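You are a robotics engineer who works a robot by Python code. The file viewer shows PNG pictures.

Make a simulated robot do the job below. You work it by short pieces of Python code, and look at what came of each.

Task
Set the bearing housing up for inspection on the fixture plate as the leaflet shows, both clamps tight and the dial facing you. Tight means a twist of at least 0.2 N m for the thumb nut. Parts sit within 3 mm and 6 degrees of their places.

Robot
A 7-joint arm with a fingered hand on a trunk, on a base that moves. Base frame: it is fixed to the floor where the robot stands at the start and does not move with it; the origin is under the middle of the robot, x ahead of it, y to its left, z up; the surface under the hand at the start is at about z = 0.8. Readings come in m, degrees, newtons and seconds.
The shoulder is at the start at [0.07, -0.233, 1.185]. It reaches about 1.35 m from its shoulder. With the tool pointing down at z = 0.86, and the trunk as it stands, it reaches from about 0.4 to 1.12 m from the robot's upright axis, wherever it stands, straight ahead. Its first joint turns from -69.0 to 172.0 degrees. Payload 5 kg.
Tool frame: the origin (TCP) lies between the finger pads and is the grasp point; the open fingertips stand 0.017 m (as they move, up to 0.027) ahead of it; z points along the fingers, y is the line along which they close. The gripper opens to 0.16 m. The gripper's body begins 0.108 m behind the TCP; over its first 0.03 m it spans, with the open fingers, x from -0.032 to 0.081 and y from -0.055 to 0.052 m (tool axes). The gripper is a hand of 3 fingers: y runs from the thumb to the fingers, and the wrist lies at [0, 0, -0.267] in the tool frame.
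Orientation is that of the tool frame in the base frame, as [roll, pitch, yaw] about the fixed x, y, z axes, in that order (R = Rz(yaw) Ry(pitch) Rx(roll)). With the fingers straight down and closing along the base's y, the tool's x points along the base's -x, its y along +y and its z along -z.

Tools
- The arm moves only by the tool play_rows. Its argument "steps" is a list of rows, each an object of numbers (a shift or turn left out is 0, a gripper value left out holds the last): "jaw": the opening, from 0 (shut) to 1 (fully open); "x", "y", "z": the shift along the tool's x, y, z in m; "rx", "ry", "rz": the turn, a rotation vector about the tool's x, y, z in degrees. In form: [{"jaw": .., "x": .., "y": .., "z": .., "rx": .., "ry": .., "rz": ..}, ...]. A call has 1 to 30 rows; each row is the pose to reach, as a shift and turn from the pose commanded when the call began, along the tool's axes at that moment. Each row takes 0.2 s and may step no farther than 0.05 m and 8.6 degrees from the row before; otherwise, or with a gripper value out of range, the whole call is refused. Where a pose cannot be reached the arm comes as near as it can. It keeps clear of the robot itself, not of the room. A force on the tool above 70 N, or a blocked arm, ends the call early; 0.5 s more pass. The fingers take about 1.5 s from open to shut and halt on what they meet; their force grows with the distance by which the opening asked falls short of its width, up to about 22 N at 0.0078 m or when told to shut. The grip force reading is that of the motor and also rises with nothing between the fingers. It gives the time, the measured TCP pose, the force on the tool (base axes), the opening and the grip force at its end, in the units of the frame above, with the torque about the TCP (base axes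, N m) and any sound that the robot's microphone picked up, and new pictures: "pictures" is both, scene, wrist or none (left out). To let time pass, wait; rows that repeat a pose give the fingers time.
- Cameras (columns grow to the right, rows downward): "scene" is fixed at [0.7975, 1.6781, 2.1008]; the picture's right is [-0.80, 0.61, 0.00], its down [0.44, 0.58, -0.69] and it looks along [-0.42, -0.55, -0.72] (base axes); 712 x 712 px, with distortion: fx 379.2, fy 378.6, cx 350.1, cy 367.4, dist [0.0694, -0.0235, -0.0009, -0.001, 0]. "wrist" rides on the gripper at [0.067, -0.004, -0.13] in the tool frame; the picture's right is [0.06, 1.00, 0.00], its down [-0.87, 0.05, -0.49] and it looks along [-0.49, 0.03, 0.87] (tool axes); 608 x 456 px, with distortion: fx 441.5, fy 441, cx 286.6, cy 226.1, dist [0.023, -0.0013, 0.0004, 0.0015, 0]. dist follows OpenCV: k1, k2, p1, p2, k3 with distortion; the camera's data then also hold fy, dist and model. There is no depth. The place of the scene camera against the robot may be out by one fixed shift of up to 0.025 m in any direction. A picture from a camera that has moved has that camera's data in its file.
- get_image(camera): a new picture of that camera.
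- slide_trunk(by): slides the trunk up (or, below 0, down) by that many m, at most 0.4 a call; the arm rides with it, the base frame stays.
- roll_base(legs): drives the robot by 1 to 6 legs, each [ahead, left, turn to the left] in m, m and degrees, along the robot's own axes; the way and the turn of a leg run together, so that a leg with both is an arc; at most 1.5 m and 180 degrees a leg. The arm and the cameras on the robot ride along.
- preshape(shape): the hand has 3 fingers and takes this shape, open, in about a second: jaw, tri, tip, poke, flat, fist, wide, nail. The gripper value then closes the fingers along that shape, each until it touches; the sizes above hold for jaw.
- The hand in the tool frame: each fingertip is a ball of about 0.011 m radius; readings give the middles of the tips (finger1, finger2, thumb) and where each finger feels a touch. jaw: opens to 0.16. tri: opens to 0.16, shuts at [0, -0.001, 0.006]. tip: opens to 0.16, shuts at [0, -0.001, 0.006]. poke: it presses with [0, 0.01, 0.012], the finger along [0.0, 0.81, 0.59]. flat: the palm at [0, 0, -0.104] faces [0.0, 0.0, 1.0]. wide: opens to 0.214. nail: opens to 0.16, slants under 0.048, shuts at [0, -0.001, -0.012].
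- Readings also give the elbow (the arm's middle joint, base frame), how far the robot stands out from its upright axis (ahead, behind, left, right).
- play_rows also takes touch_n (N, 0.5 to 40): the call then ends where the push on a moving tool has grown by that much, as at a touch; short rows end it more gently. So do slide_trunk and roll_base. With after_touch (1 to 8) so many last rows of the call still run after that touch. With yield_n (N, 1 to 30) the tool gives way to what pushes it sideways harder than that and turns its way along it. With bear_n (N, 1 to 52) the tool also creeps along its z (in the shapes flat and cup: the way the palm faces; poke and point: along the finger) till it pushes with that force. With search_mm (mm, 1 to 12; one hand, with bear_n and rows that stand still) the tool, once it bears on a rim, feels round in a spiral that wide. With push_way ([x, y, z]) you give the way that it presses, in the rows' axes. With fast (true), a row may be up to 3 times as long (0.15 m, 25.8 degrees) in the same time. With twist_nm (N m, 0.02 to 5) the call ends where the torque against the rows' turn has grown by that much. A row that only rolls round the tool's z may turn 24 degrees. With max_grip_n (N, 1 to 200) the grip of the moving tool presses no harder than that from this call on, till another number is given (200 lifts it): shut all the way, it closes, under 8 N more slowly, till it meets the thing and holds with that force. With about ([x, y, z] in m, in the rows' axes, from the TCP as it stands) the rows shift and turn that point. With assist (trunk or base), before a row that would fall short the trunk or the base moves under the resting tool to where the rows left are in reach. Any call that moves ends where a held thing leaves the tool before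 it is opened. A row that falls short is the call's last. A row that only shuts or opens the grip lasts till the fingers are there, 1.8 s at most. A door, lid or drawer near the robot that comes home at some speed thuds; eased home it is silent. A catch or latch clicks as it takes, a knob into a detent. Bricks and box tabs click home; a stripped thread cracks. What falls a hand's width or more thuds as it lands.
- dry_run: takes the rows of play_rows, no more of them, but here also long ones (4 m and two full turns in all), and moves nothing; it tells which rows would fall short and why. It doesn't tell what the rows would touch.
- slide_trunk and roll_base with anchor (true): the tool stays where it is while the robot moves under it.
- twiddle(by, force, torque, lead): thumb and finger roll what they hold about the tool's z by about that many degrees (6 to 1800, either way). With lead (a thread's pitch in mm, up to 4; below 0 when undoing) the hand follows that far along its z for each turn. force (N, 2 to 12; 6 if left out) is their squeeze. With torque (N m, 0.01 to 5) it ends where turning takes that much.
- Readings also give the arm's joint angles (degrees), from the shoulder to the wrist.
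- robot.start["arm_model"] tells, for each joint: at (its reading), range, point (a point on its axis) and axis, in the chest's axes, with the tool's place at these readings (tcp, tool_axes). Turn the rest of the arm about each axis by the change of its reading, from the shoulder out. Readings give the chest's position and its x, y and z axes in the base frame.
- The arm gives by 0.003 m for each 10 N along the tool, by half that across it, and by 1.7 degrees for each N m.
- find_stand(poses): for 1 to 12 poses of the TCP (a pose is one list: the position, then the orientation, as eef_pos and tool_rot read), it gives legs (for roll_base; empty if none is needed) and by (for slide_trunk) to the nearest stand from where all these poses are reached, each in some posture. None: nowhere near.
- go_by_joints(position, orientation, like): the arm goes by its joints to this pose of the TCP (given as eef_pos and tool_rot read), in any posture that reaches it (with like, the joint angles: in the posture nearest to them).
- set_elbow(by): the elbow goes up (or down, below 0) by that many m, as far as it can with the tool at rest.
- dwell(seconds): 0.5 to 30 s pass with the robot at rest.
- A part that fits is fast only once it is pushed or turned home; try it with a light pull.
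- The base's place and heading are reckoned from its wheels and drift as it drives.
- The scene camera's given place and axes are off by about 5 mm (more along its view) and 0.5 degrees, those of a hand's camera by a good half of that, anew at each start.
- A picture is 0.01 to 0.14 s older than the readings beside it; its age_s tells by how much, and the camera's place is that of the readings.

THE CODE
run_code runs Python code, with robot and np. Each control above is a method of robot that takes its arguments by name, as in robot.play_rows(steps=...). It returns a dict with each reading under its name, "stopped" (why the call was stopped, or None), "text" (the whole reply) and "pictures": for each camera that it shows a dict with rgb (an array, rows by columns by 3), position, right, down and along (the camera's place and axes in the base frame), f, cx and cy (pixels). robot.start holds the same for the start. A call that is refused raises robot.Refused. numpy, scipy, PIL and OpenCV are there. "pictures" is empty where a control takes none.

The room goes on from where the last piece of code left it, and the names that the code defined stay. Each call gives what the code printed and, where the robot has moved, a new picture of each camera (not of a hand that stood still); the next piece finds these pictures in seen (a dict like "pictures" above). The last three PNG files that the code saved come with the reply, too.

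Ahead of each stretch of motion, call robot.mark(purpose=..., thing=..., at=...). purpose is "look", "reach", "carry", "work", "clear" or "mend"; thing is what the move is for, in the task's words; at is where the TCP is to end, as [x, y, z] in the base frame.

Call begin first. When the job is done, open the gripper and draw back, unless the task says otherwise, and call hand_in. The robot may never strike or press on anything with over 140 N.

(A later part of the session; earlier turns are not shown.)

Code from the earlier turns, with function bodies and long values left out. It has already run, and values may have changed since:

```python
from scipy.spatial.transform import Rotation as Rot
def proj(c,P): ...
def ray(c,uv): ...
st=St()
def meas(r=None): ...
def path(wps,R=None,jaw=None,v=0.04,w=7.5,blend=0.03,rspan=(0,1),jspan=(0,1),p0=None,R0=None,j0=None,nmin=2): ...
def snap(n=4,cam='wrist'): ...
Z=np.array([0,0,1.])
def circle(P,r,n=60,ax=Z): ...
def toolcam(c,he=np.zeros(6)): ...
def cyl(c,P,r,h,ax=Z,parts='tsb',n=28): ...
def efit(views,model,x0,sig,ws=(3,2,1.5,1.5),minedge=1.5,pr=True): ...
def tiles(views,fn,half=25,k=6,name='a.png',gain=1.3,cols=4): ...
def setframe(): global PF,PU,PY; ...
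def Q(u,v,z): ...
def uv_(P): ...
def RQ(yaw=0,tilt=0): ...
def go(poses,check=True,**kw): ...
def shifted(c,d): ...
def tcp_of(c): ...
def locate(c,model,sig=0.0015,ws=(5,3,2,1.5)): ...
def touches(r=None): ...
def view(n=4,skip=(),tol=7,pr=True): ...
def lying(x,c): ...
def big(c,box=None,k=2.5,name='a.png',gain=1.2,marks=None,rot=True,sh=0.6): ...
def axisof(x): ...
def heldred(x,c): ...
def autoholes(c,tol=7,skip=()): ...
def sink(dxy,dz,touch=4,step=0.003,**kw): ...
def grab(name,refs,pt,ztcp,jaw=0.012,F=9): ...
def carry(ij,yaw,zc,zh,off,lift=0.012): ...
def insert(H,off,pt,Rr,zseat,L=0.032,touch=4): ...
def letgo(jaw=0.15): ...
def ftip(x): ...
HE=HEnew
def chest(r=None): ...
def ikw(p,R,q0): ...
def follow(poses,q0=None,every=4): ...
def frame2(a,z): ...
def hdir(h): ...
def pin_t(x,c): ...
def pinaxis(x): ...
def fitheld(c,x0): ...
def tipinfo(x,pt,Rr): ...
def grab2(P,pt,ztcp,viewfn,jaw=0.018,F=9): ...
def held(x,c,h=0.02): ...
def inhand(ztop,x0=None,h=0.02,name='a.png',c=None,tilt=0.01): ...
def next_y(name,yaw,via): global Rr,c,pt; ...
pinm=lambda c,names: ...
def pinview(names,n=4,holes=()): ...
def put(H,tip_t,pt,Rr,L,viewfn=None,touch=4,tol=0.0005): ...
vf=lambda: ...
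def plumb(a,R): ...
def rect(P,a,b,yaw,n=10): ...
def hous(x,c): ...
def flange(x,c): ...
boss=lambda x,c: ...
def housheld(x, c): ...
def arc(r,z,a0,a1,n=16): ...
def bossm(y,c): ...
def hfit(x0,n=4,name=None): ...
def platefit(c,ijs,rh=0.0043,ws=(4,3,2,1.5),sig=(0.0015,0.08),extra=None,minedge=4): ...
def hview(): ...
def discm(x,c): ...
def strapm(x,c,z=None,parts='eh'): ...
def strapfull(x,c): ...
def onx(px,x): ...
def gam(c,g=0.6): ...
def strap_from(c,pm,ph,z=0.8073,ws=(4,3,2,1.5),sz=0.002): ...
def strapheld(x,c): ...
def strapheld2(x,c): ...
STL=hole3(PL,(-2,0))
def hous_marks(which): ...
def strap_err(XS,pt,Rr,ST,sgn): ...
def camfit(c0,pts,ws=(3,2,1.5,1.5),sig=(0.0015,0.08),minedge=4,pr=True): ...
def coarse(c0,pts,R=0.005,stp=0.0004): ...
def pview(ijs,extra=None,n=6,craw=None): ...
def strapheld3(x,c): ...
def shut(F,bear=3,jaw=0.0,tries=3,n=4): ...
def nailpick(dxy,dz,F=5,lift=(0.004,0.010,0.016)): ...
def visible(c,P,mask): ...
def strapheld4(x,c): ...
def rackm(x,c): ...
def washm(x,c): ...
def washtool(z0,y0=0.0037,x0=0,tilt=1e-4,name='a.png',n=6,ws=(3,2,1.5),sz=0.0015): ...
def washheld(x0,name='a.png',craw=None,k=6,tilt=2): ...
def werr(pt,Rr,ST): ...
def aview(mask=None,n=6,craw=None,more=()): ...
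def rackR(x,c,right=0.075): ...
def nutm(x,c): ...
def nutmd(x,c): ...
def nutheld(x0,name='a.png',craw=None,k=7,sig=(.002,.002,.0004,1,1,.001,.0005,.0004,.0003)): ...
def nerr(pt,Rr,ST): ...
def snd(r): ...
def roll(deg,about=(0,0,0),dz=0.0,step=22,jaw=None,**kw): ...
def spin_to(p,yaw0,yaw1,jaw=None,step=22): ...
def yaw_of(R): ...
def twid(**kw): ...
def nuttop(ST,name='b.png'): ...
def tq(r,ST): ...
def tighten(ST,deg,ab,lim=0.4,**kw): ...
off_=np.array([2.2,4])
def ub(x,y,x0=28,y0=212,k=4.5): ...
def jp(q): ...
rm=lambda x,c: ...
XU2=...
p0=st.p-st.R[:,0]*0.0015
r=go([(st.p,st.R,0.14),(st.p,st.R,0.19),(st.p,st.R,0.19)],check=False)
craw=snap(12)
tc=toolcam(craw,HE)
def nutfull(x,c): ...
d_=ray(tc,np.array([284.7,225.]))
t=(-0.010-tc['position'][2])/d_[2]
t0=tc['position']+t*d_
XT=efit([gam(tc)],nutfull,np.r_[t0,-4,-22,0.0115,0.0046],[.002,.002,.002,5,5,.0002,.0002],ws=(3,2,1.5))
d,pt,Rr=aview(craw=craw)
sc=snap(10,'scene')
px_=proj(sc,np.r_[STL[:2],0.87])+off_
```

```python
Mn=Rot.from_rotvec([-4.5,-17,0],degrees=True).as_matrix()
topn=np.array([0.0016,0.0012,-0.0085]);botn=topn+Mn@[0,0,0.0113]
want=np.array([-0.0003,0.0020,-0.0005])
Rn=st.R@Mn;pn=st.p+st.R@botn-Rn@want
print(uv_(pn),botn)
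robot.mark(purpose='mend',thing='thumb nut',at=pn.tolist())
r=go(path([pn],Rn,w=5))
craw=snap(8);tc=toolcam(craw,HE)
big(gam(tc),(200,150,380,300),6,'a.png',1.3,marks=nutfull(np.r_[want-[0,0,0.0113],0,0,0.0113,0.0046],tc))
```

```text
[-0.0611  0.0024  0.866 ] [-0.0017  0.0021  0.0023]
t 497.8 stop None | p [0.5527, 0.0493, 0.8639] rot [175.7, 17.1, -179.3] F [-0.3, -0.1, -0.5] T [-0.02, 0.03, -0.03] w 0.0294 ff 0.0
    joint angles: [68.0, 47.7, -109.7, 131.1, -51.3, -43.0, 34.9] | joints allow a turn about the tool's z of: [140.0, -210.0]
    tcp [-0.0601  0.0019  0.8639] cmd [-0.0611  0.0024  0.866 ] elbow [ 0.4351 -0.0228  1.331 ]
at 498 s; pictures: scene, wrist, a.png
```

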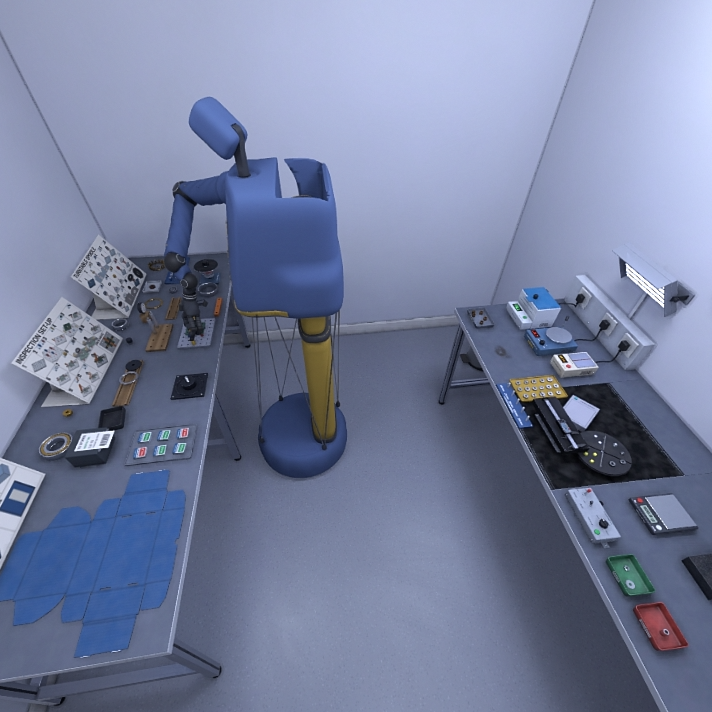

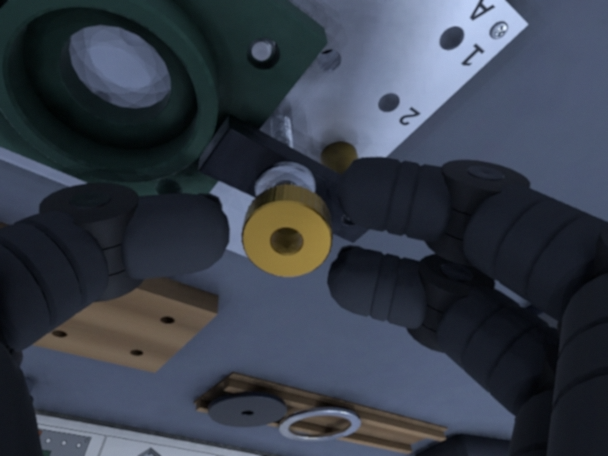

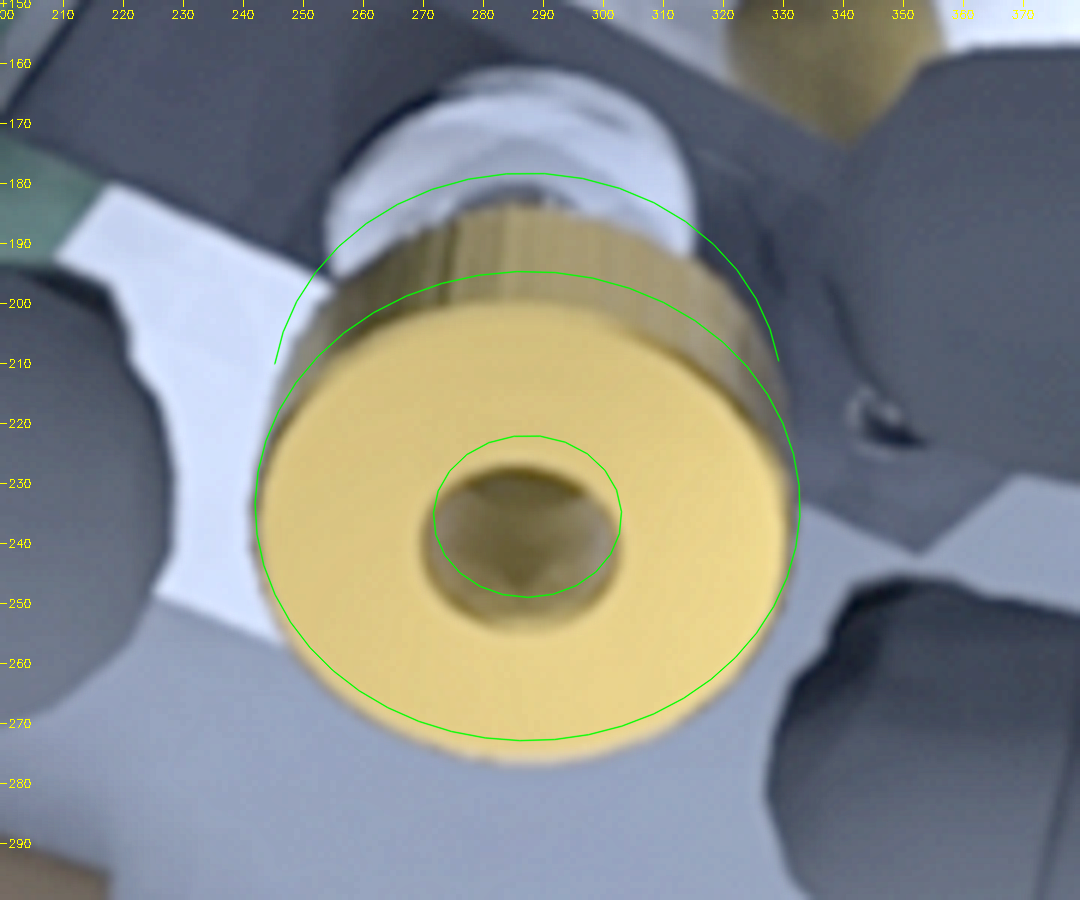

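```python
d2,pt2,Rr2=None,None,None
r=shut(8,bear=0,n=2)
piv=np.array([-0.0012,0.0013,-0.002]);Pw=st.p+st.R@piv
Rv=RQ(31.5)
ps=[]
for k_ in range(1,5):
    Rk_=st.R@Rot.from_rotvec(Rot.from_matrix(st.R.T@Rv).as_rotvec()*k_/4).as_matrix();ps.append((Pw-Rk_@piv,Rk_))
r=go(ps+[ps[-1]]*2)
craw=snap(8);tc=toolcam(craw,HE);d,pt,Rr=aview(craw=craw);print('stud top in tool',Rr.T@(np.r_[STL[:2],0.870]-pt))
XT=efit([gam(tc)],nutfull,np.r_[-0.001,0.0012,-0.0118,0,0,0.0113,0.0046],[.002,.002,.0005,3,3,.0002,.0002],ws=(4,3,2,1.5))
big(gam(tc),(230,165,345,290),8,'a.png',1.3,marks=nutfull(XT,tc))
```

```text
t 499.1 stop None | p [0.5524, 0.0491, 0.8638] rot [175.7, 17.2, -179.2] F [-0.1, 0.4, -0.5] T [-0.04, 0.03, 0.03] w 0.0163 ff 5.4
    mean force: [-0.12, 0.31, 0.14] | touch: [[0.0091, 0.0107, -0.0109], [-0.0087, 0.0109, -0.0116], [0.0, -0.0119, -0.0146]] | joint angles: [67.9, 47.8, -109.7, 131.1, -51.1, -43.0, 34.5] | joints allow a turn about the tool's z of: [140.0, -210.0]
    tcp [-0.0598  0.0017  0.8638] cmd [-0.0611  0.0024  0.866 ] elbow [ 0.4409 -0.0253  1.3308]
t 499.8 stop None | p [0.5523, 0.0493, 0.864] rot [175.7, 17.2, -179.2] F [-0.7, 1.7, 0.5] T [0.02, -0.01, -0.01] w 0.0153 ff 5.9
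    mean force: [-0.29, 1.05, -0.11] | touch: [[0.0093, 0.0107, -0.0111], [-0.0092, 0.0101, -0.0113], [0.0002, -0.0119, -0.0141]] | joint angles: [67.9, 47.8, -109.7, 131.1, -51.1, -43.0, 34.6] | joints allow a turn about the tool's z of: [140.0, -210.0]
    tcp [-0.0599  0.0015  0.864 ] cmd [-0.0611  0.0024  0.866 ] elbow [ 0.4409 -0.0253  1.3308]
t 500.5 stop None | p [0.5523, 0.0493, 0.864] rot [175.7, 17.2, -179.2] F [-0.2, 0.8, 0.6] T [-0.03, 0.03, 0.0] w 0.0152 ff 5.6
    mean force: [-0.06, 0.73, 0.15] | touch: [[0.0094, 0.0111, -0.0103], [-0.0089, 0.0113, -0.0116], [0.0001, -0.0121, -0.0143]] | joint angles: [67.9, 47.8, -109.7, 131.1, -51.1, -43.0, 34.6] | joints allow a turn about the tool's z of: [140.0, -210.0]
    tcp [-0.0599  0.0015  0.864 ] cmd [-0.0611  0.0024  0.866 ] elbow [ 0.4409 -0.0253  1.3308]
t 501.2 stop None | p [0.5523, 0.0493, 0.864] rot [175.7, 17.2, -179.2] F [-0.6, 0.5, -0.6] T [-0.01, 0.03, 0.04] w 0.0152 ff 5.0
    mean force: [-0.12, 1.16, -0.14] | touch: [[0.0088, 0.0109, -0.012], [-0.0088, 0.0119, -0.0118], [-0.0001, -0.0119, -0.0139]] | joint angles: [67.9, 47.8, -109.7, 131.1, -51.1, -43.0, 34.6] | joints allow a turn about the tool's z of: [140.0, -210.0]
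    tcp [-0.0599  0.0015  0.864 ] cmd [-0.0611  0.0024  0.866 ] elbow [ 0.4409 -0.0253  1.3308]
[[0.0153, 0.0169, -0.0107], [-0.0142, 0.017, -0.0121], [-0.0003, -0.0217, -0.0132]]
t 502.5 stop None | p [0.5531, 0.0487, 0.8646] rot [-179.5, 0.4, -178.7] F [-1.1, 0.0, 0.4] T [-0.01, 0.0, 0.0] w 0.0141 ff 8.1
    mean force: [-2.18, 0.43, 0.69] | touch: [[0.0091, 0.0099, -0.0113], [-0.0089, 0.0113, -0.0122], [-0.0003, -0.0104, -0.0139]] | joint angles: [74.4, 35.4, -110.8, 125.4, -72.6, -28.1, 55.5] | joints allow a turn about the tool's z of: [120.0, -230.0]
    tcp [-0.0598  0.0025  0.8646] cmd [-0.0606  0.002   0.8664] elbow [0.3406 0.0596 1.3507]
5 marks
fit [ 0.     -0.0002  0.0012  0.0531  0.1171  0.1542] med px 0.22 used [93]
tcp [-0.0584  0.0015  0.8647] cmd [-0.0606  0.002   0.8664] meas [-0.0598  0.0025  0.8646]
stud top in tool [ 0.0004  0.0021 -0.0053]
fit [-0.0029  0.0014 -0.0112 -5.0218  6.2393  0.0109  0.0045] med px 0.13 used [72]
at 503 s; pictures: scene, wrist, a.png
```

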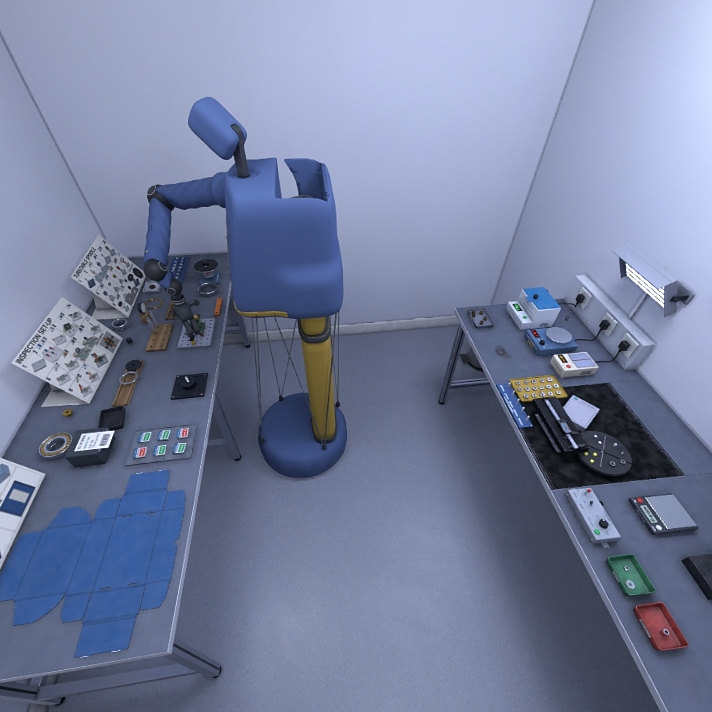

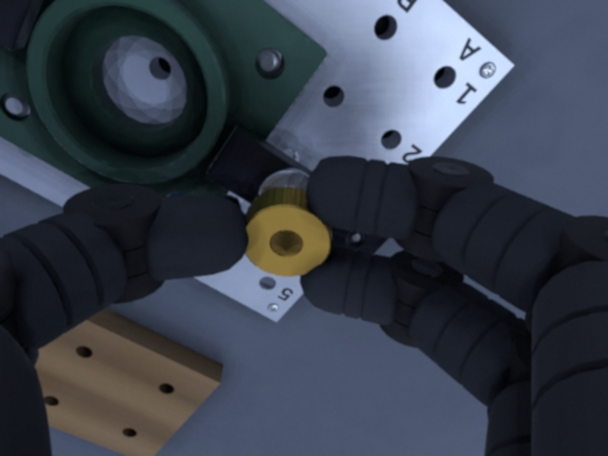

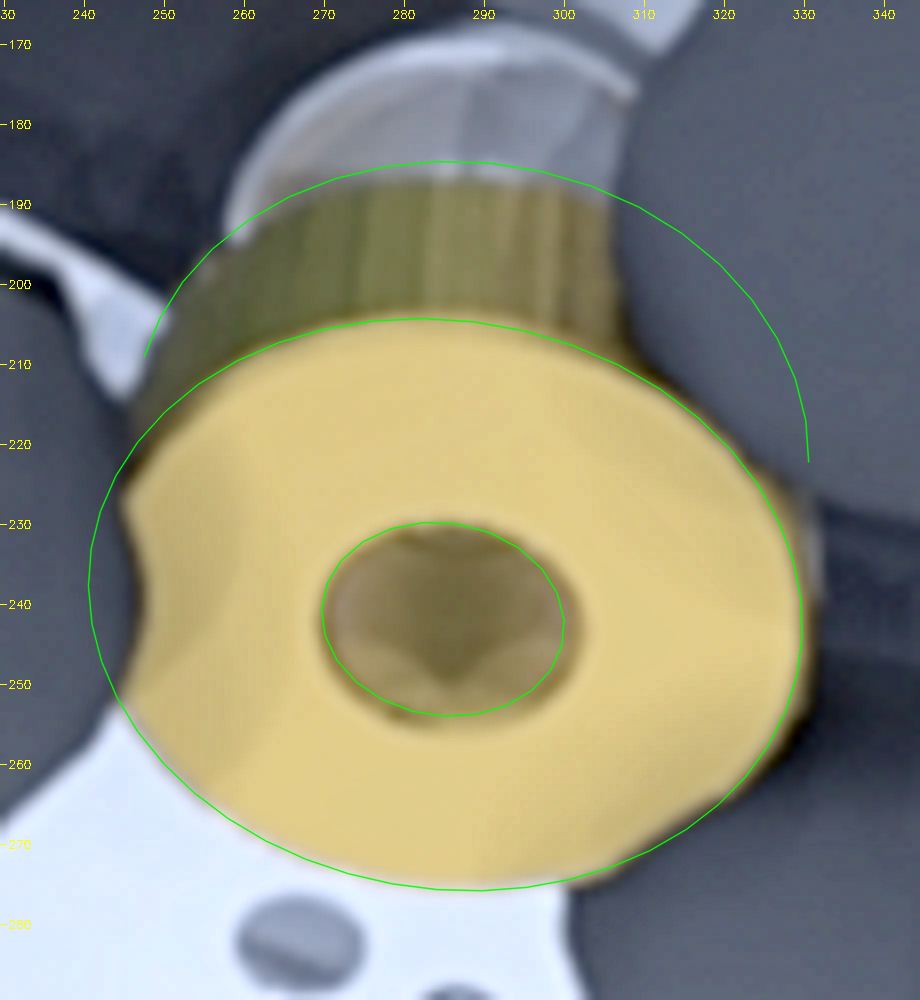

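```python
def nutstate(name='a.png',x0=None):
    craw=snap(8);tc=toolcam(craw,HE);d,pt,Rr=aview(craw=craw);print('stud top in tool',Rr.T@(np.r_[STL[:2],0.870]-pt))
    x=efit([gam(tc)],nutfull,np.r_[-0.0015,0.0014,-0.0115,0,0,0.0113,0.0046] if x0 is None else x0,[.002,.002,.0005,3,3,.0002,.0002],ws=(5,4,3,2,1.5))
    big(gam(tc),(230,165,345,290),8,name,1.3,marks=nutfull(x,tc));F=np.array(st.r.get('mean force',st.r['ft_force']));print('F tool',st.R.T@F);return x
dx=st.R@np.array([0.0015,0.0003,0])
p0=st.p.copy()
r=go([(p0+dx,st.R),(p0+dx-Z*0.001,st.R)]+[(p0+dx-Z*0.001*k_,st.R) for k_ in range(2,8)],touch_n=4.5,check=False)
XT=nutstate()
```

```text
t 504.4 stop None | p [0.5513, 0.0493, 0.8581] rot [-179.4, 0.3, -178.7] F [0.4, -2.2, 2.1] T [0.0, 0.0, -0.01] w 0.015 ff 7.9
    touch: [[0.0098, 0.0093, -0.0117], [-0.0094, 0.0101, -0.0127], [-0.0003, -0.0122, -0.0137]] | joint angles: [73.8, 35.2, -111.0, 124.9, -72.4, -28.7, 55.2] | joints allow a turn about the tool's z of: [120.0, -230.0]
    tcp [-0.0594  0.0007  0.8581] cmd [-0.0601  0.0005  0.8594] elbow [0.3372 0.0612 1.3466]
4 marks
fit [ 0.     -0.0002  0.0008  0.0342  0.0656 -0.0044] med px 0.26 used [72]
tcp [-0.0585 -0.      0.8581] cmd [-0.0601  0.0005  0.8594] meas [-0.0594  0.0007  0.8581]
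stud top in tool [-0.0009  0.0012 -0.0119]
fit [-0.0033  0.0015 -0.0108 -2.1584  1.1405  0.0149  0.005 ] med px 0.27 used [77]
F tool [-0.3649 -2.2061 -2.1   ]
at 504 s; pictures: scene, wrist, a.png
```

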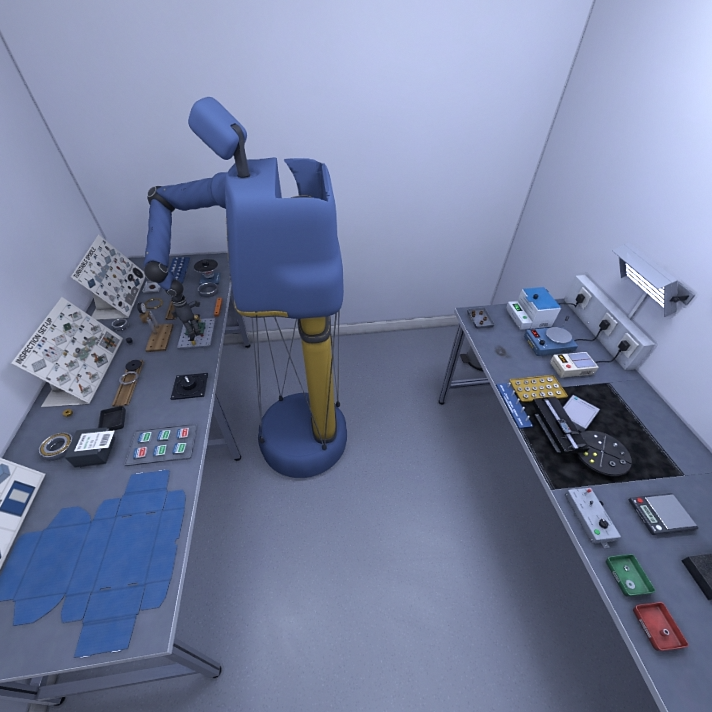

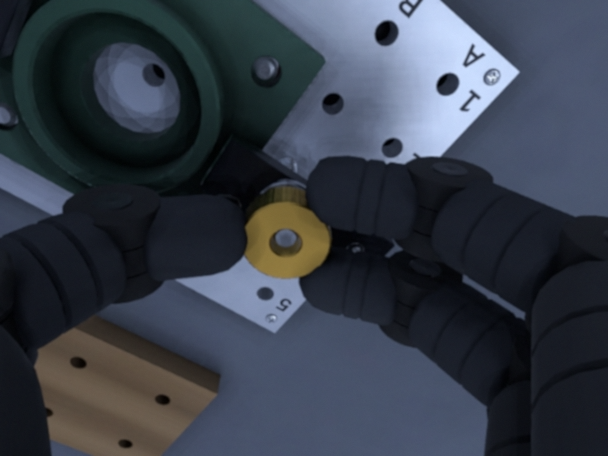

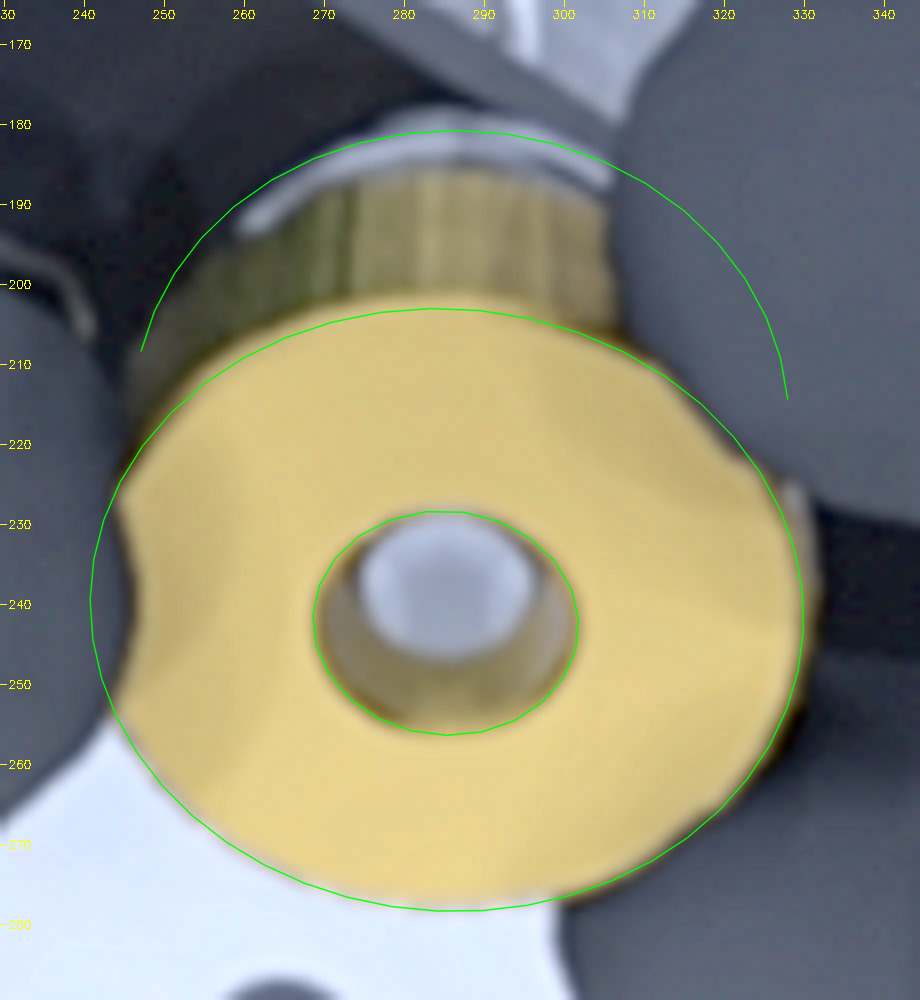

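```python
robot.mark(purpose='work',thing='thumb nut',at=(np.r_[STL[:2],0.854]).tolist())
r=roll(110,about=(-0.0009,0.0010,0),bear_n=3,twist_nm=0.15)
XT=nutstate()
```

```text
t 506.4 stop None | p [0.5507, 0.0506, 0.8586] rot [179.9, 0.2, 71.2] F [-2.7, -3.2, 3.9] T [0.05, -0.03, 0.02] w 0.0151 ff 8.2
    touch: [[0.0092, 0.0102, -0.0122], [-0.0095, 0.0109, -0.0116], [0.0002, -0.0123, -0.014]] | joint angles: [67.1, 36.7, -102.4, 124.4, -78.9, -30.2, 164.3] | joints allow a turn about the tool's z of: [10.0, -340.0]
    tcp [-0.0602 -0.0005  0.8586] []
9 marks
fit [ 0.001  -0.0004  0.0003  0.0646  0.1598 -0.1686] med px 0.22 used [180]
tcp [-0.0608 -0.0011  0.857 ] cmd [-0.0602 -0.0005  0.8586] meas [-0.0602 -0.0005  0.8586]
stud top in tool [-0.0011  0.001  -0.013 ]
fit [-0.0055  0.0016 -0.0082  2.535  -4.8156  0.0159  0.0043] med px 0.37 used [85]
F tool [-3.913  -1.5179 -3.889 ]
at 506 s; pictures: scene, wrist, a.png
```

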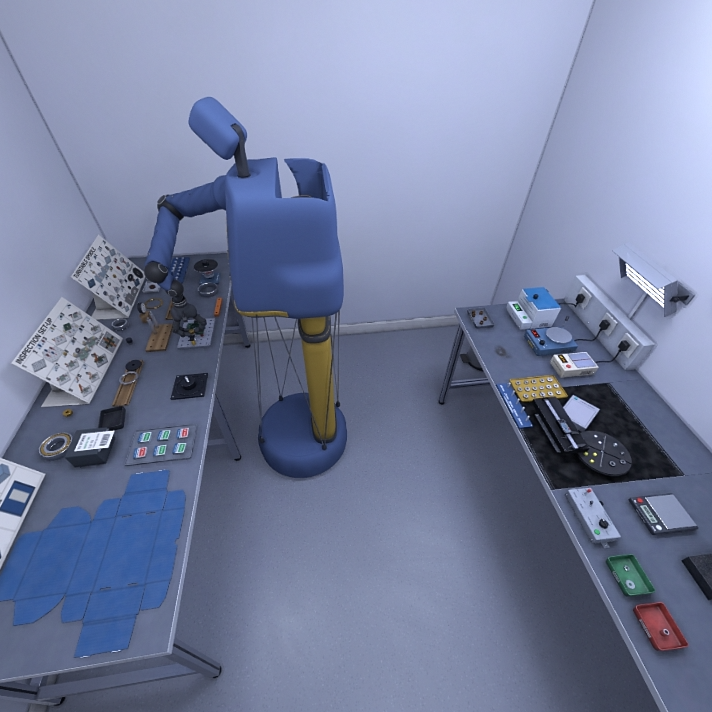

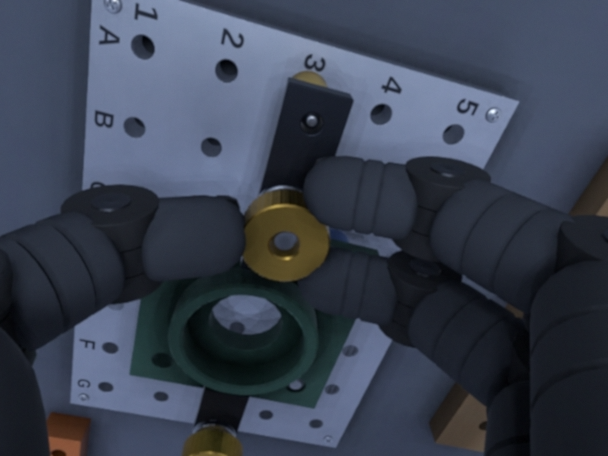

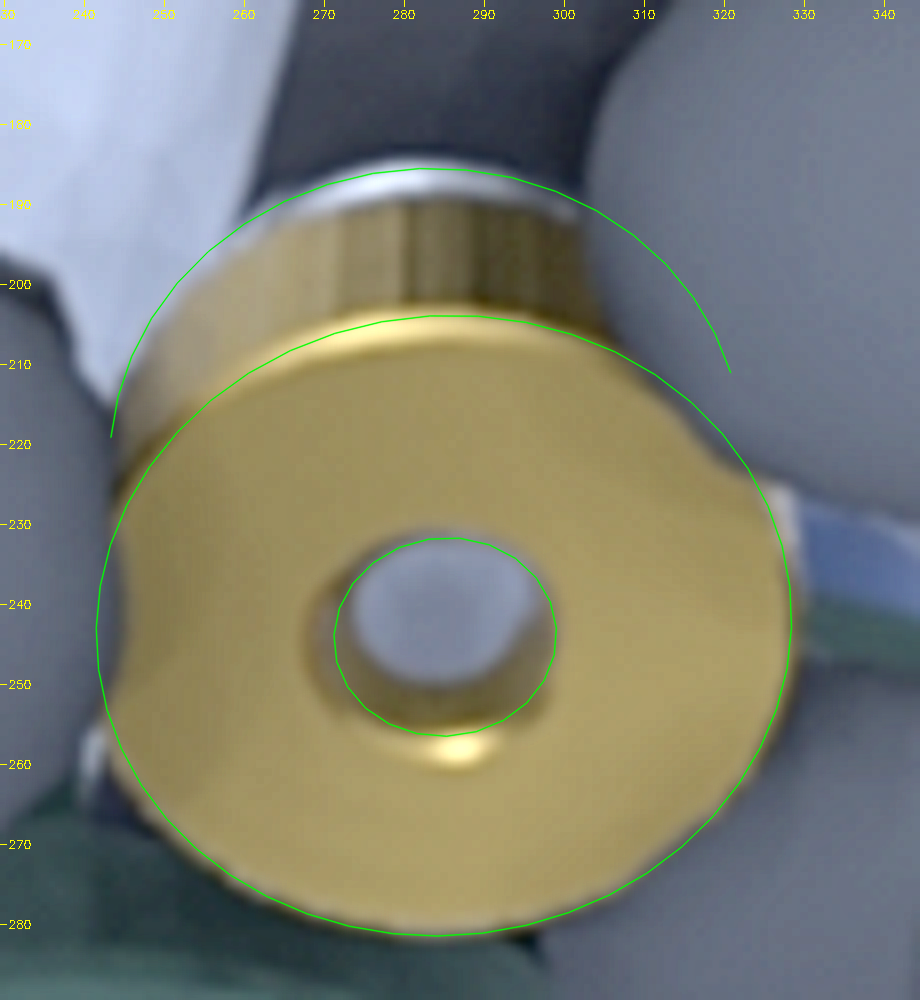

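```python
d,pt,Rr=aview()
F=np.array(st.r['ft_force'])
dd=np.r_[STL[:2],0.8590]-pt
dd[:2]+=F[:2]*0.00015   # the arm springs back once the side load is gone
p1=st.p+dd
r=go([(st.p,st.R,0.19)]+spin_to(p1,yaw_of(st.R),110,jaw=0.19),check=False)
x,d,pt,Rr=nuttop(STL);print(uv_(pt)-uv_(STL))
```

```text
9 marks
fit [ 0.001  -0.0004  0.0002  0.0639  0.1616 -0.1699] med px 0.22 used [180]
tcp [-0.0608 -0.0011  0.857 ] cmd [-0.0602 -0.0005  0.8586] meas [-0.0602 -0.0005  0.8586]
t 511.2 stop None | p [0.5531, 0.0517, 0.8591] rot [179.9, 0.0, -100.4] F [0.0, -0.2, 0.3] T [0.01, 0.01, -0.02] w 0.0285 ff 0.1
    joint angles: [74.4, 35.0, -111.5, 124.8, -71.7, -27.9, -23.4] | joints allow a turn about the tool's z of: [190.0, -150.0]
    tcp [-0.0624  0.001   0.8591] cmd [-0.0588  0.0005  0.8606] elbow [0.3382 0.0647 1.3489]
5 marks
fit [-0.0002 -0.0001  0.      0.1234 -0.0513  0.0709] med px 0.17 used [92]
tcp [-0.0599  0.001   0.8583] cmd [-0.0588  0.0005  0.8606] meas [-0.0624  0.001   0.8591]
fit [ 0.8725  0.0129 -0.     -0.0005] med px 0.35 used [39]
stud in tool [-0.0004  0.0009 -0.0117]
[0.0001 0.001  0.046 ]
at 511 s; pictures: scene, wrist, b.png
```

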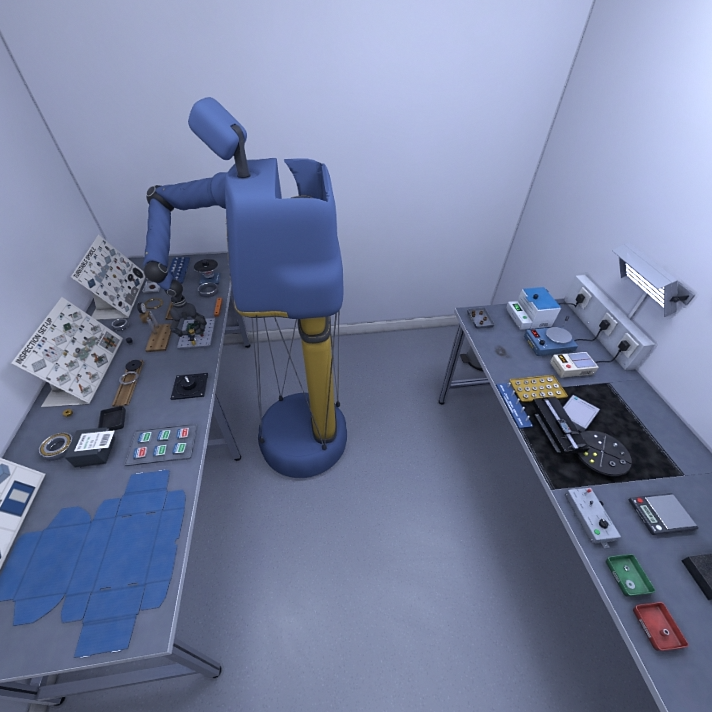

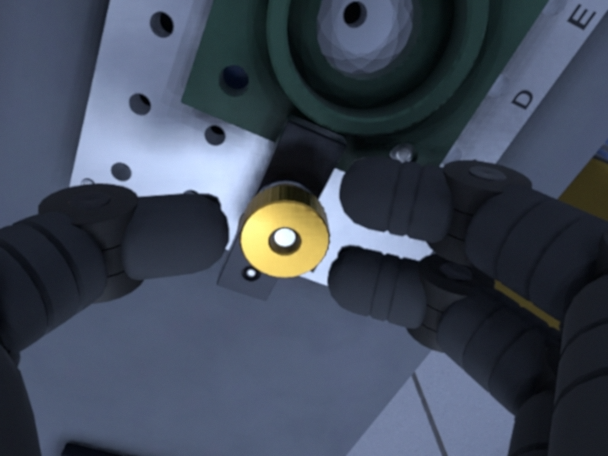

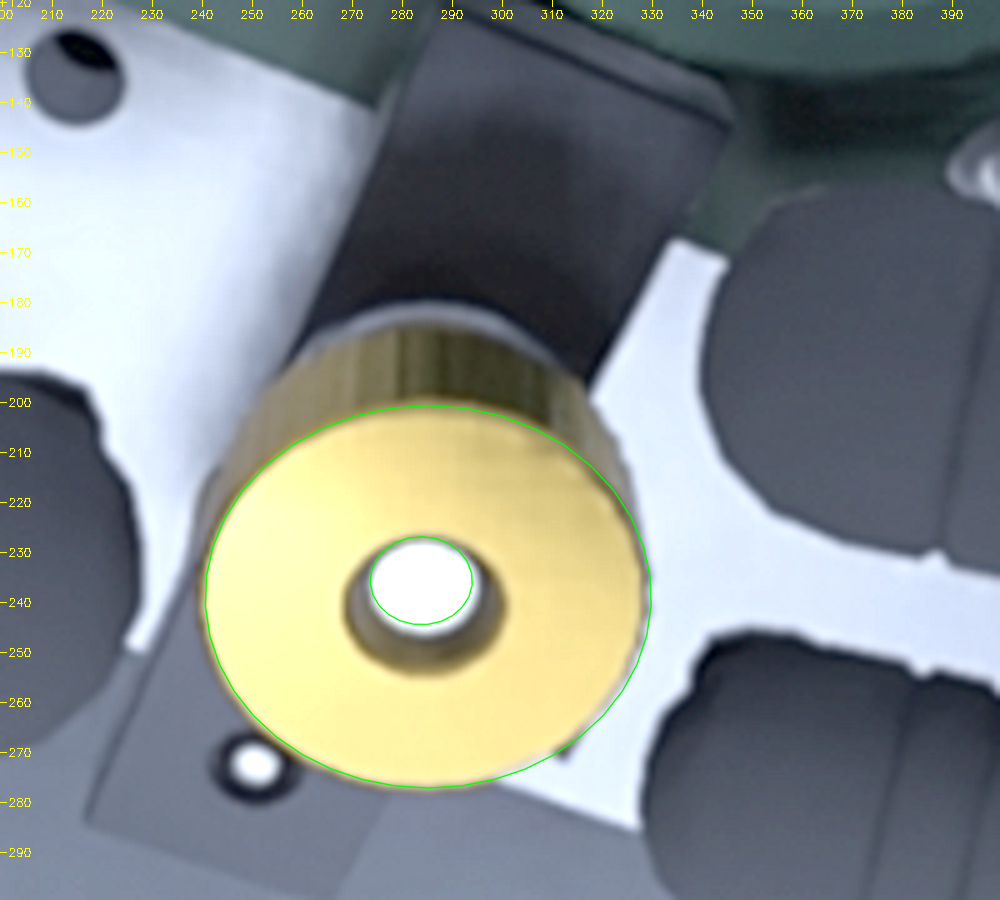

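```python
r=twid(by=1700,force=8,torque=0.15,lead=1.25)
x,d,pt,Rr=nuttop(STL);print(uv_(pt)-uv_(STL))
```

```text
time: 572.5
eef_pos: [0.5501, 0.0503, 0.8557]
tool_rot: [179.8, -0.2, 89.3]
ft_force: [0.1, 0.7, 0.1]
mean force: [-0.32, 0.25, -0.45]
wrist_torque: [0.01, 0.0, -0.01]
gripper_width: 0.0236
finger_force: 0.0
shape: nail
fingertips: [[0.0148, 0.0217, -0.0125], [-0.015, 0.0229, -0.0115], [-0.0005, -0.024, -0.0127]]
touch: [-, -, [-0.0003, -0.013, -0.0129]]
joint angles: [60.6, 37.8, -94.1, 123.8, -84.3, -31.8, 144.5]
elbow: [0.3322, -0.3096, 1.2598]
trunk travel left (down, up): [-0.881, 0.059]
robot x, y, heading: [0.2086, 0.4086, -31.5]
stands out: [0.595, 0.28, 0.28, 0.633]
chest position: [0.2143, 0.3997, 1.491]
chest axes: [[0.8531, -0.5218, -0.0038], [0.5218, 0.8531, 0.0037], [0.0013, -0.0051, 1.0]]
fingers rolled: 1070.0
strokes: 7
tcp [-0.0597 -0.0009  0.8557] yaw -60.11290794217605
6 marks
fit [ 0.0002 -0.0003 -0.0006 -0.0515  0.016  -0.0599] med px 0.21 used [120]
tcp [-0.0605 -0.0004  0.8548] cmd [-0.0597 -0.0009  0.8557] meas [-0.0597 -0.0009  0.8557]
fit [ 0.8685  0.0131 -0.0001  0.0003] med px 0.22 used [38]
stud in tool [-0.0006  0.0001 -0.0152]
[-0.0005 -0.0004  0.0425]
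at 573 s; pictures: scene, wrist, b.png
```

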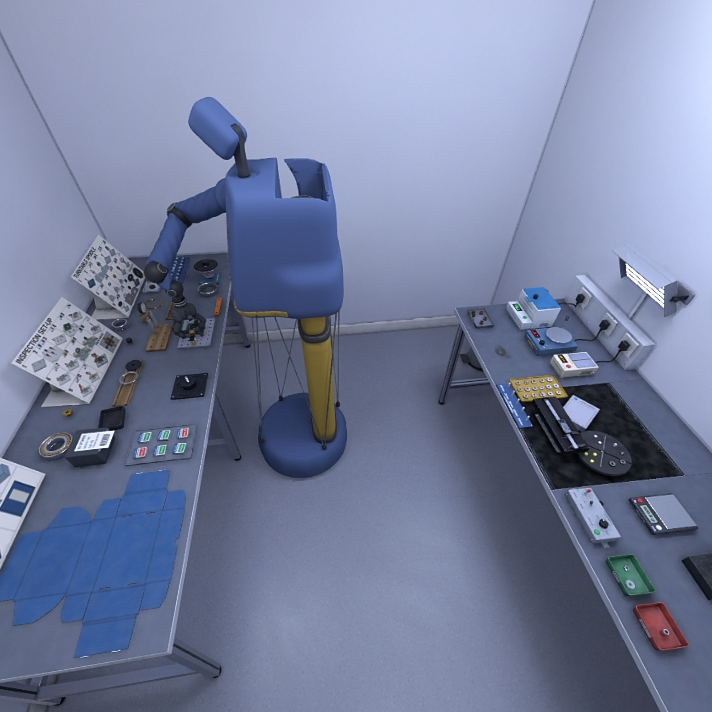

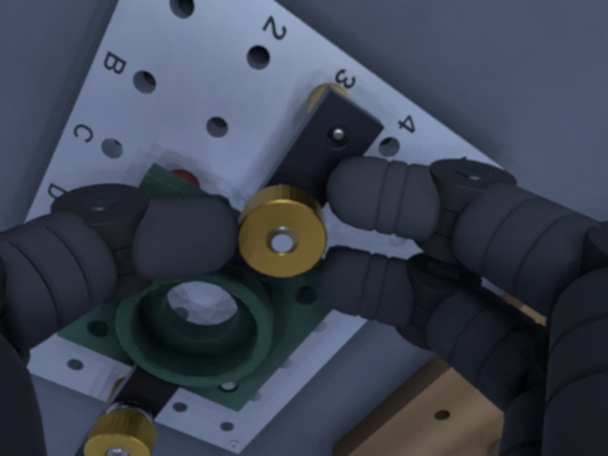

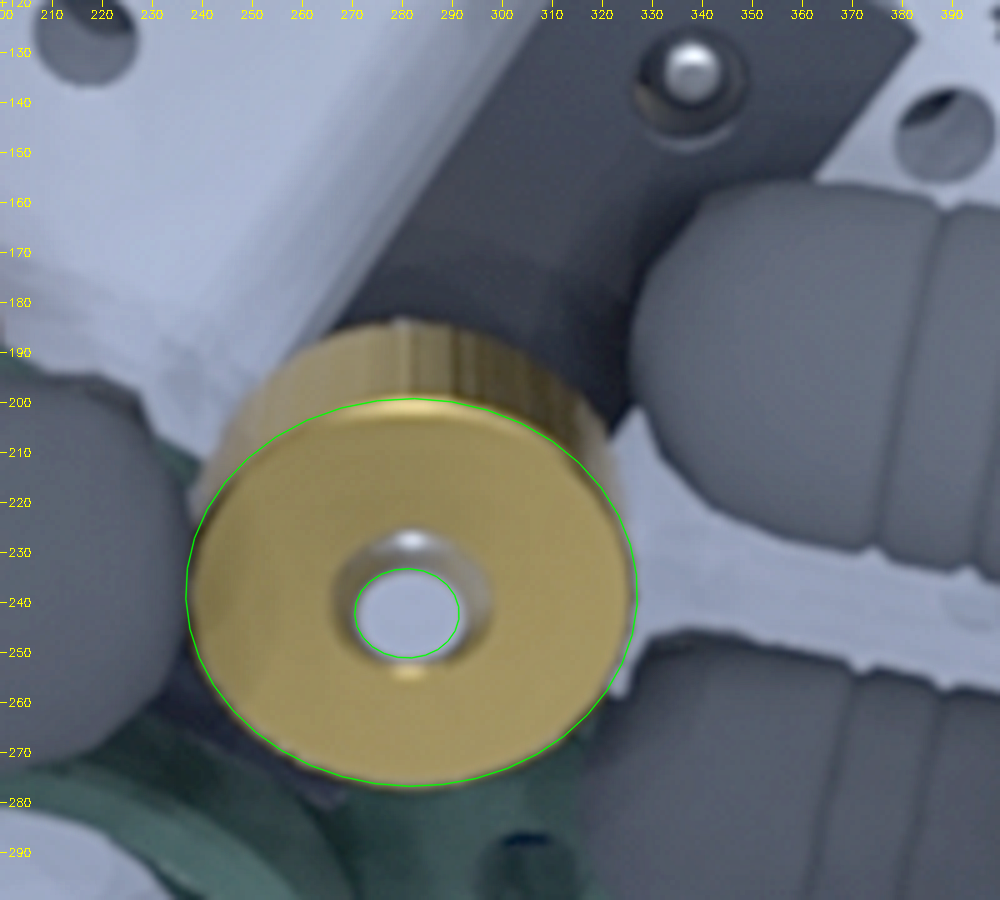

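```python
r=twid(by=720,force=8,torque=0.15,lead=1.25)
x,d,pt,Rr=nuttop(STL);print(uv_(pt)-uv_(STL))
```

```text
time: 623.3
eef_pos: [0.5513, 0.051, 0.8531]
tool_rot: [179.6, 0.6, -144.3]
ft_force: [-0.1, -0.3, 0.3]
mean force: [-0.13, -0.48, 0.28]
wrist_torque: [0.01, 0.01, -0.04]
gripper_width: 0.0219
finger_force: 0.1
shape: nail
fingertips: [[0.0157, 0.0214, -0.0111], [-0.0146, 0.0216, -0.0117], [-0.0005, -0.024, -0.0127]]
joint angles: [58.5, 38.4, -91.5, 123.5, -85.0, -32.2, 16.5]
elbow: [0.322, -0.3051, 1.248]
trunk travel left (down, up): [-0.882, 0.058]
robot x, y, heading: [0.2086, 0.4086, -31.5]
stands out: [0.598, 0.28, 0.28, 0.636]
chest position: [0.2143, 0.3996, 1.491]
chest axes: [[0.8531, -0.5218, -0.0038], [0.5218, 0.8531, 0.0037], [0.0013, -0.0051, 1.0]]
fingers rolled: 208.0
strokes: 6
stopped: it turns too hard, or the strokes slip, at about 0.14 N m
tcp [-0.0609 -0.0002  0.8531] yaw 66.28709205782395
4 marks
fit [-0.0006 -0.0004  0.0006  0.1466 -0.1156 -0.4096] med px 0.31 used [65]
tcp [-0.0599  0.      0.8509] cmd [-0.0609 -0.0002  0.8531] meas [-0.0609 -0.0002  0.8531]
fit [ 0.8665  0.0139  0.     -0.0002] med px 0.36 used [31]
stud in tool [-0.0002  0.0002 -0.0191]
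[0.0001 0.     0.0386]
at 623 s; pictures: scene, wrist, b.png
```

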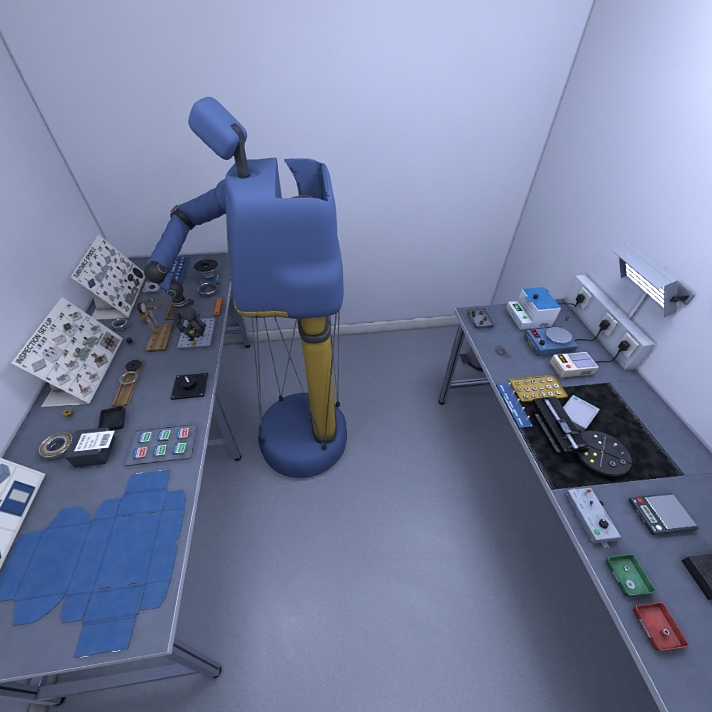

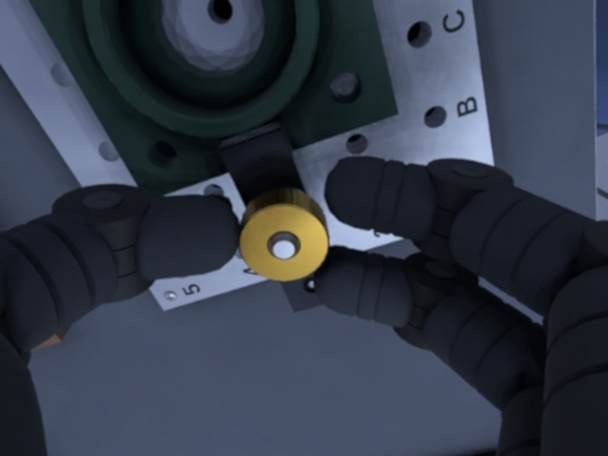

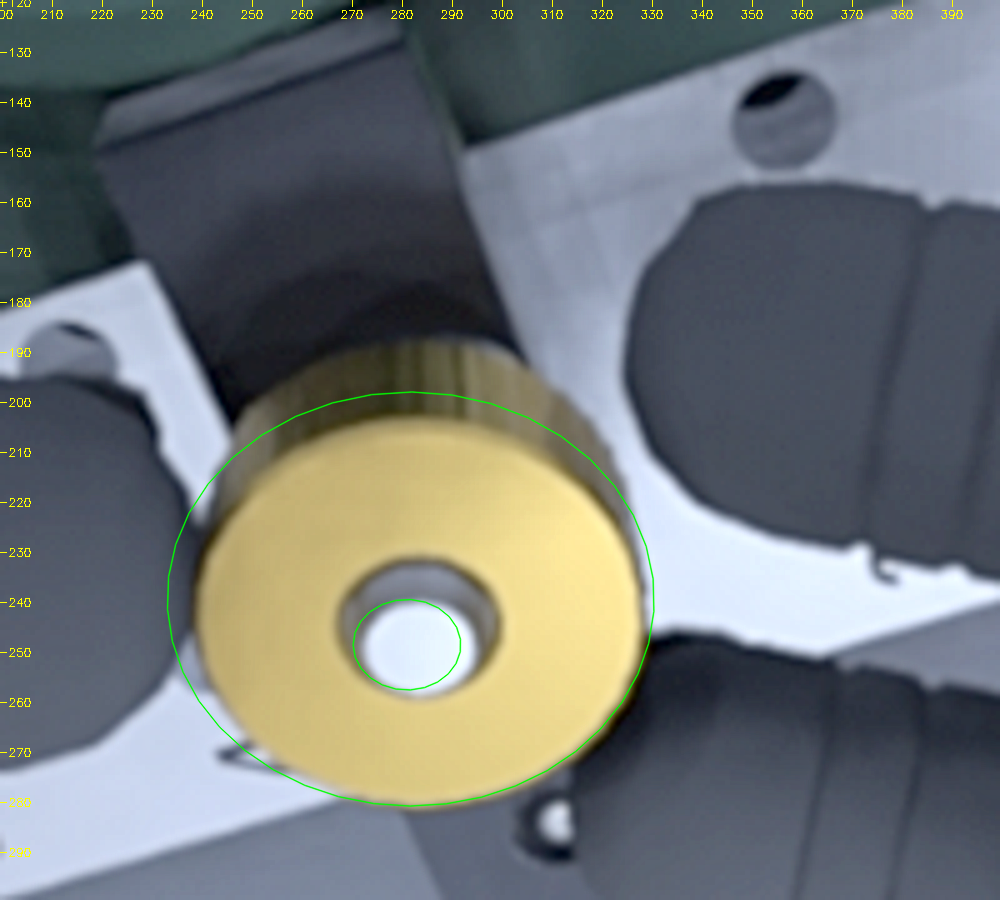

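```python
R130=RQ(130);pm=meas()[0]
tgt=np.r_[STL[:2],0.8535]-R130@np.array([0,0.0022,0])
cur=np.r_[pt[:2],0.8522]
p1=st.p+(tgt-cur)
r=go([(st.p,st.R,0.19)]+spin_to(p1,yaw_of(st.R),130,jaw=0.19),check=False,max_grip_n=200)
d,pt,Rr=aview();ab=Rr.T@(np.r_[STL[:2],0.865]-pt);print('stud in tool',ab)
```

```text
t 624.9 stop None | p [0.5534, 0.0508, 0.8532] rot [180.0, -0.1, -80.4] F [-0.5, -0.8, 0.6] T [-0.01, -0.01, 0.03] w 0.0294 ff 0.1
    touch: [[0.0212, 0.0244, 0.0001], -, -] | joint angles: [62.1, 37.4, -95.8, 123.7, -83.4, -31.3, -45.4] | joints allow a turn about the tool's z of: [210.0, -130.0]
    tcp [-0.0618  0.0017  0.8532] cmd [-0.0624  0.0015  0.8544] elbow [0.3551 0.0193 1.2669]
5 marks
fit [-0.0006 -0.0015 -0.0011  0.612  -0.214  -0.0137] med px 0.20 used [90]
tcp [-0.0613  0.0017  0.8538] cmd [-0.0624  0.0015  0.8544] meas [-0.0618  0.0017  0.8532]
stud in tool [ 0.      0.0022 -0.0112]
at 625 s; pictures: scene, wrist
```

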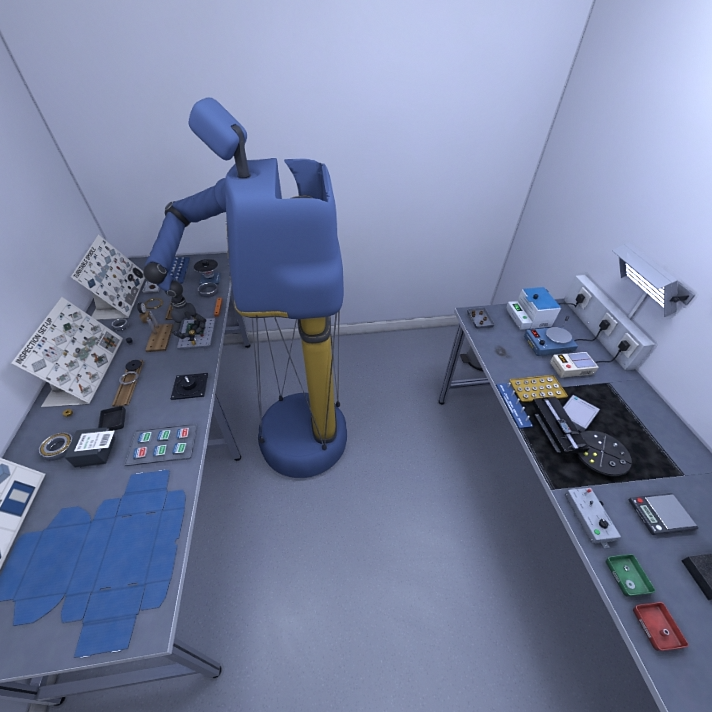

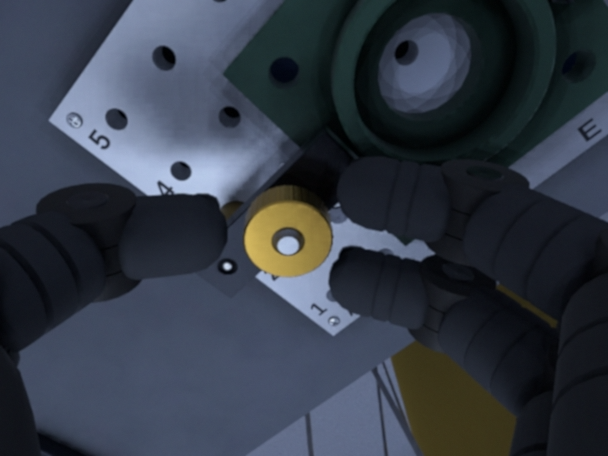

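```python
r=go([(st.p,st.R,0.0)]*5,max_grip_n=200,check=False);print(r['finger_force'],tq(r,STL))
for k_ in range(2):
    r=tighten(STL,32,ab)
```

```text
t 626.5 stop None | p [0.5535, 0.0507, 0.8527] rot [179.9, 0.0, -80.7] F [0.4, -0.7, 0.1] T [-0.01, 0.02, -0.06] w 0.0134 ff 22.1
    mean force: [-0.43, 0.08, 0.07] | touch: [[0.0095, 0.0109, -0.0116], [-0.0085, 0.0108, -0.0124], [-0.0013, -0.011, -0.0143]] | joint angles: [62.0, 37.4, -95.8, 123.7, -83.4, -31.3, -45.1] | joints allow a turn about the tool's z of: [210.0, -130.0]
    tcp [-0.0618  0.0018  0.8527] cmd [-0.0624  0.0015  0.8544] elbow [0.3565 0.0158 1.2644]
22.1 -0.05955647762638913
yaw 98.4 T [0.04, -0.01, 0.18] about stud 0.175 F [-2.7, 0.04, -0.29] ff 21.9 None [] [[0.0089, 0.0102, -0.0126], [-0.0104, 0.0118, -0.0123], [-0.0013, -0.0114, -0.0138]]
yaw 66.4 T [0.09, -0.07, 0.3] about stud 0.290 F [-6.23, -3.01, -0.15] ff 22.4 None [] [[0.0087, 0.0085, -0.0123], [-0.0113, 0.0117, -0.0121], [-0.0014, -0.0096, -0.0138]]
at 630 s; pictures: scene, wrist
```

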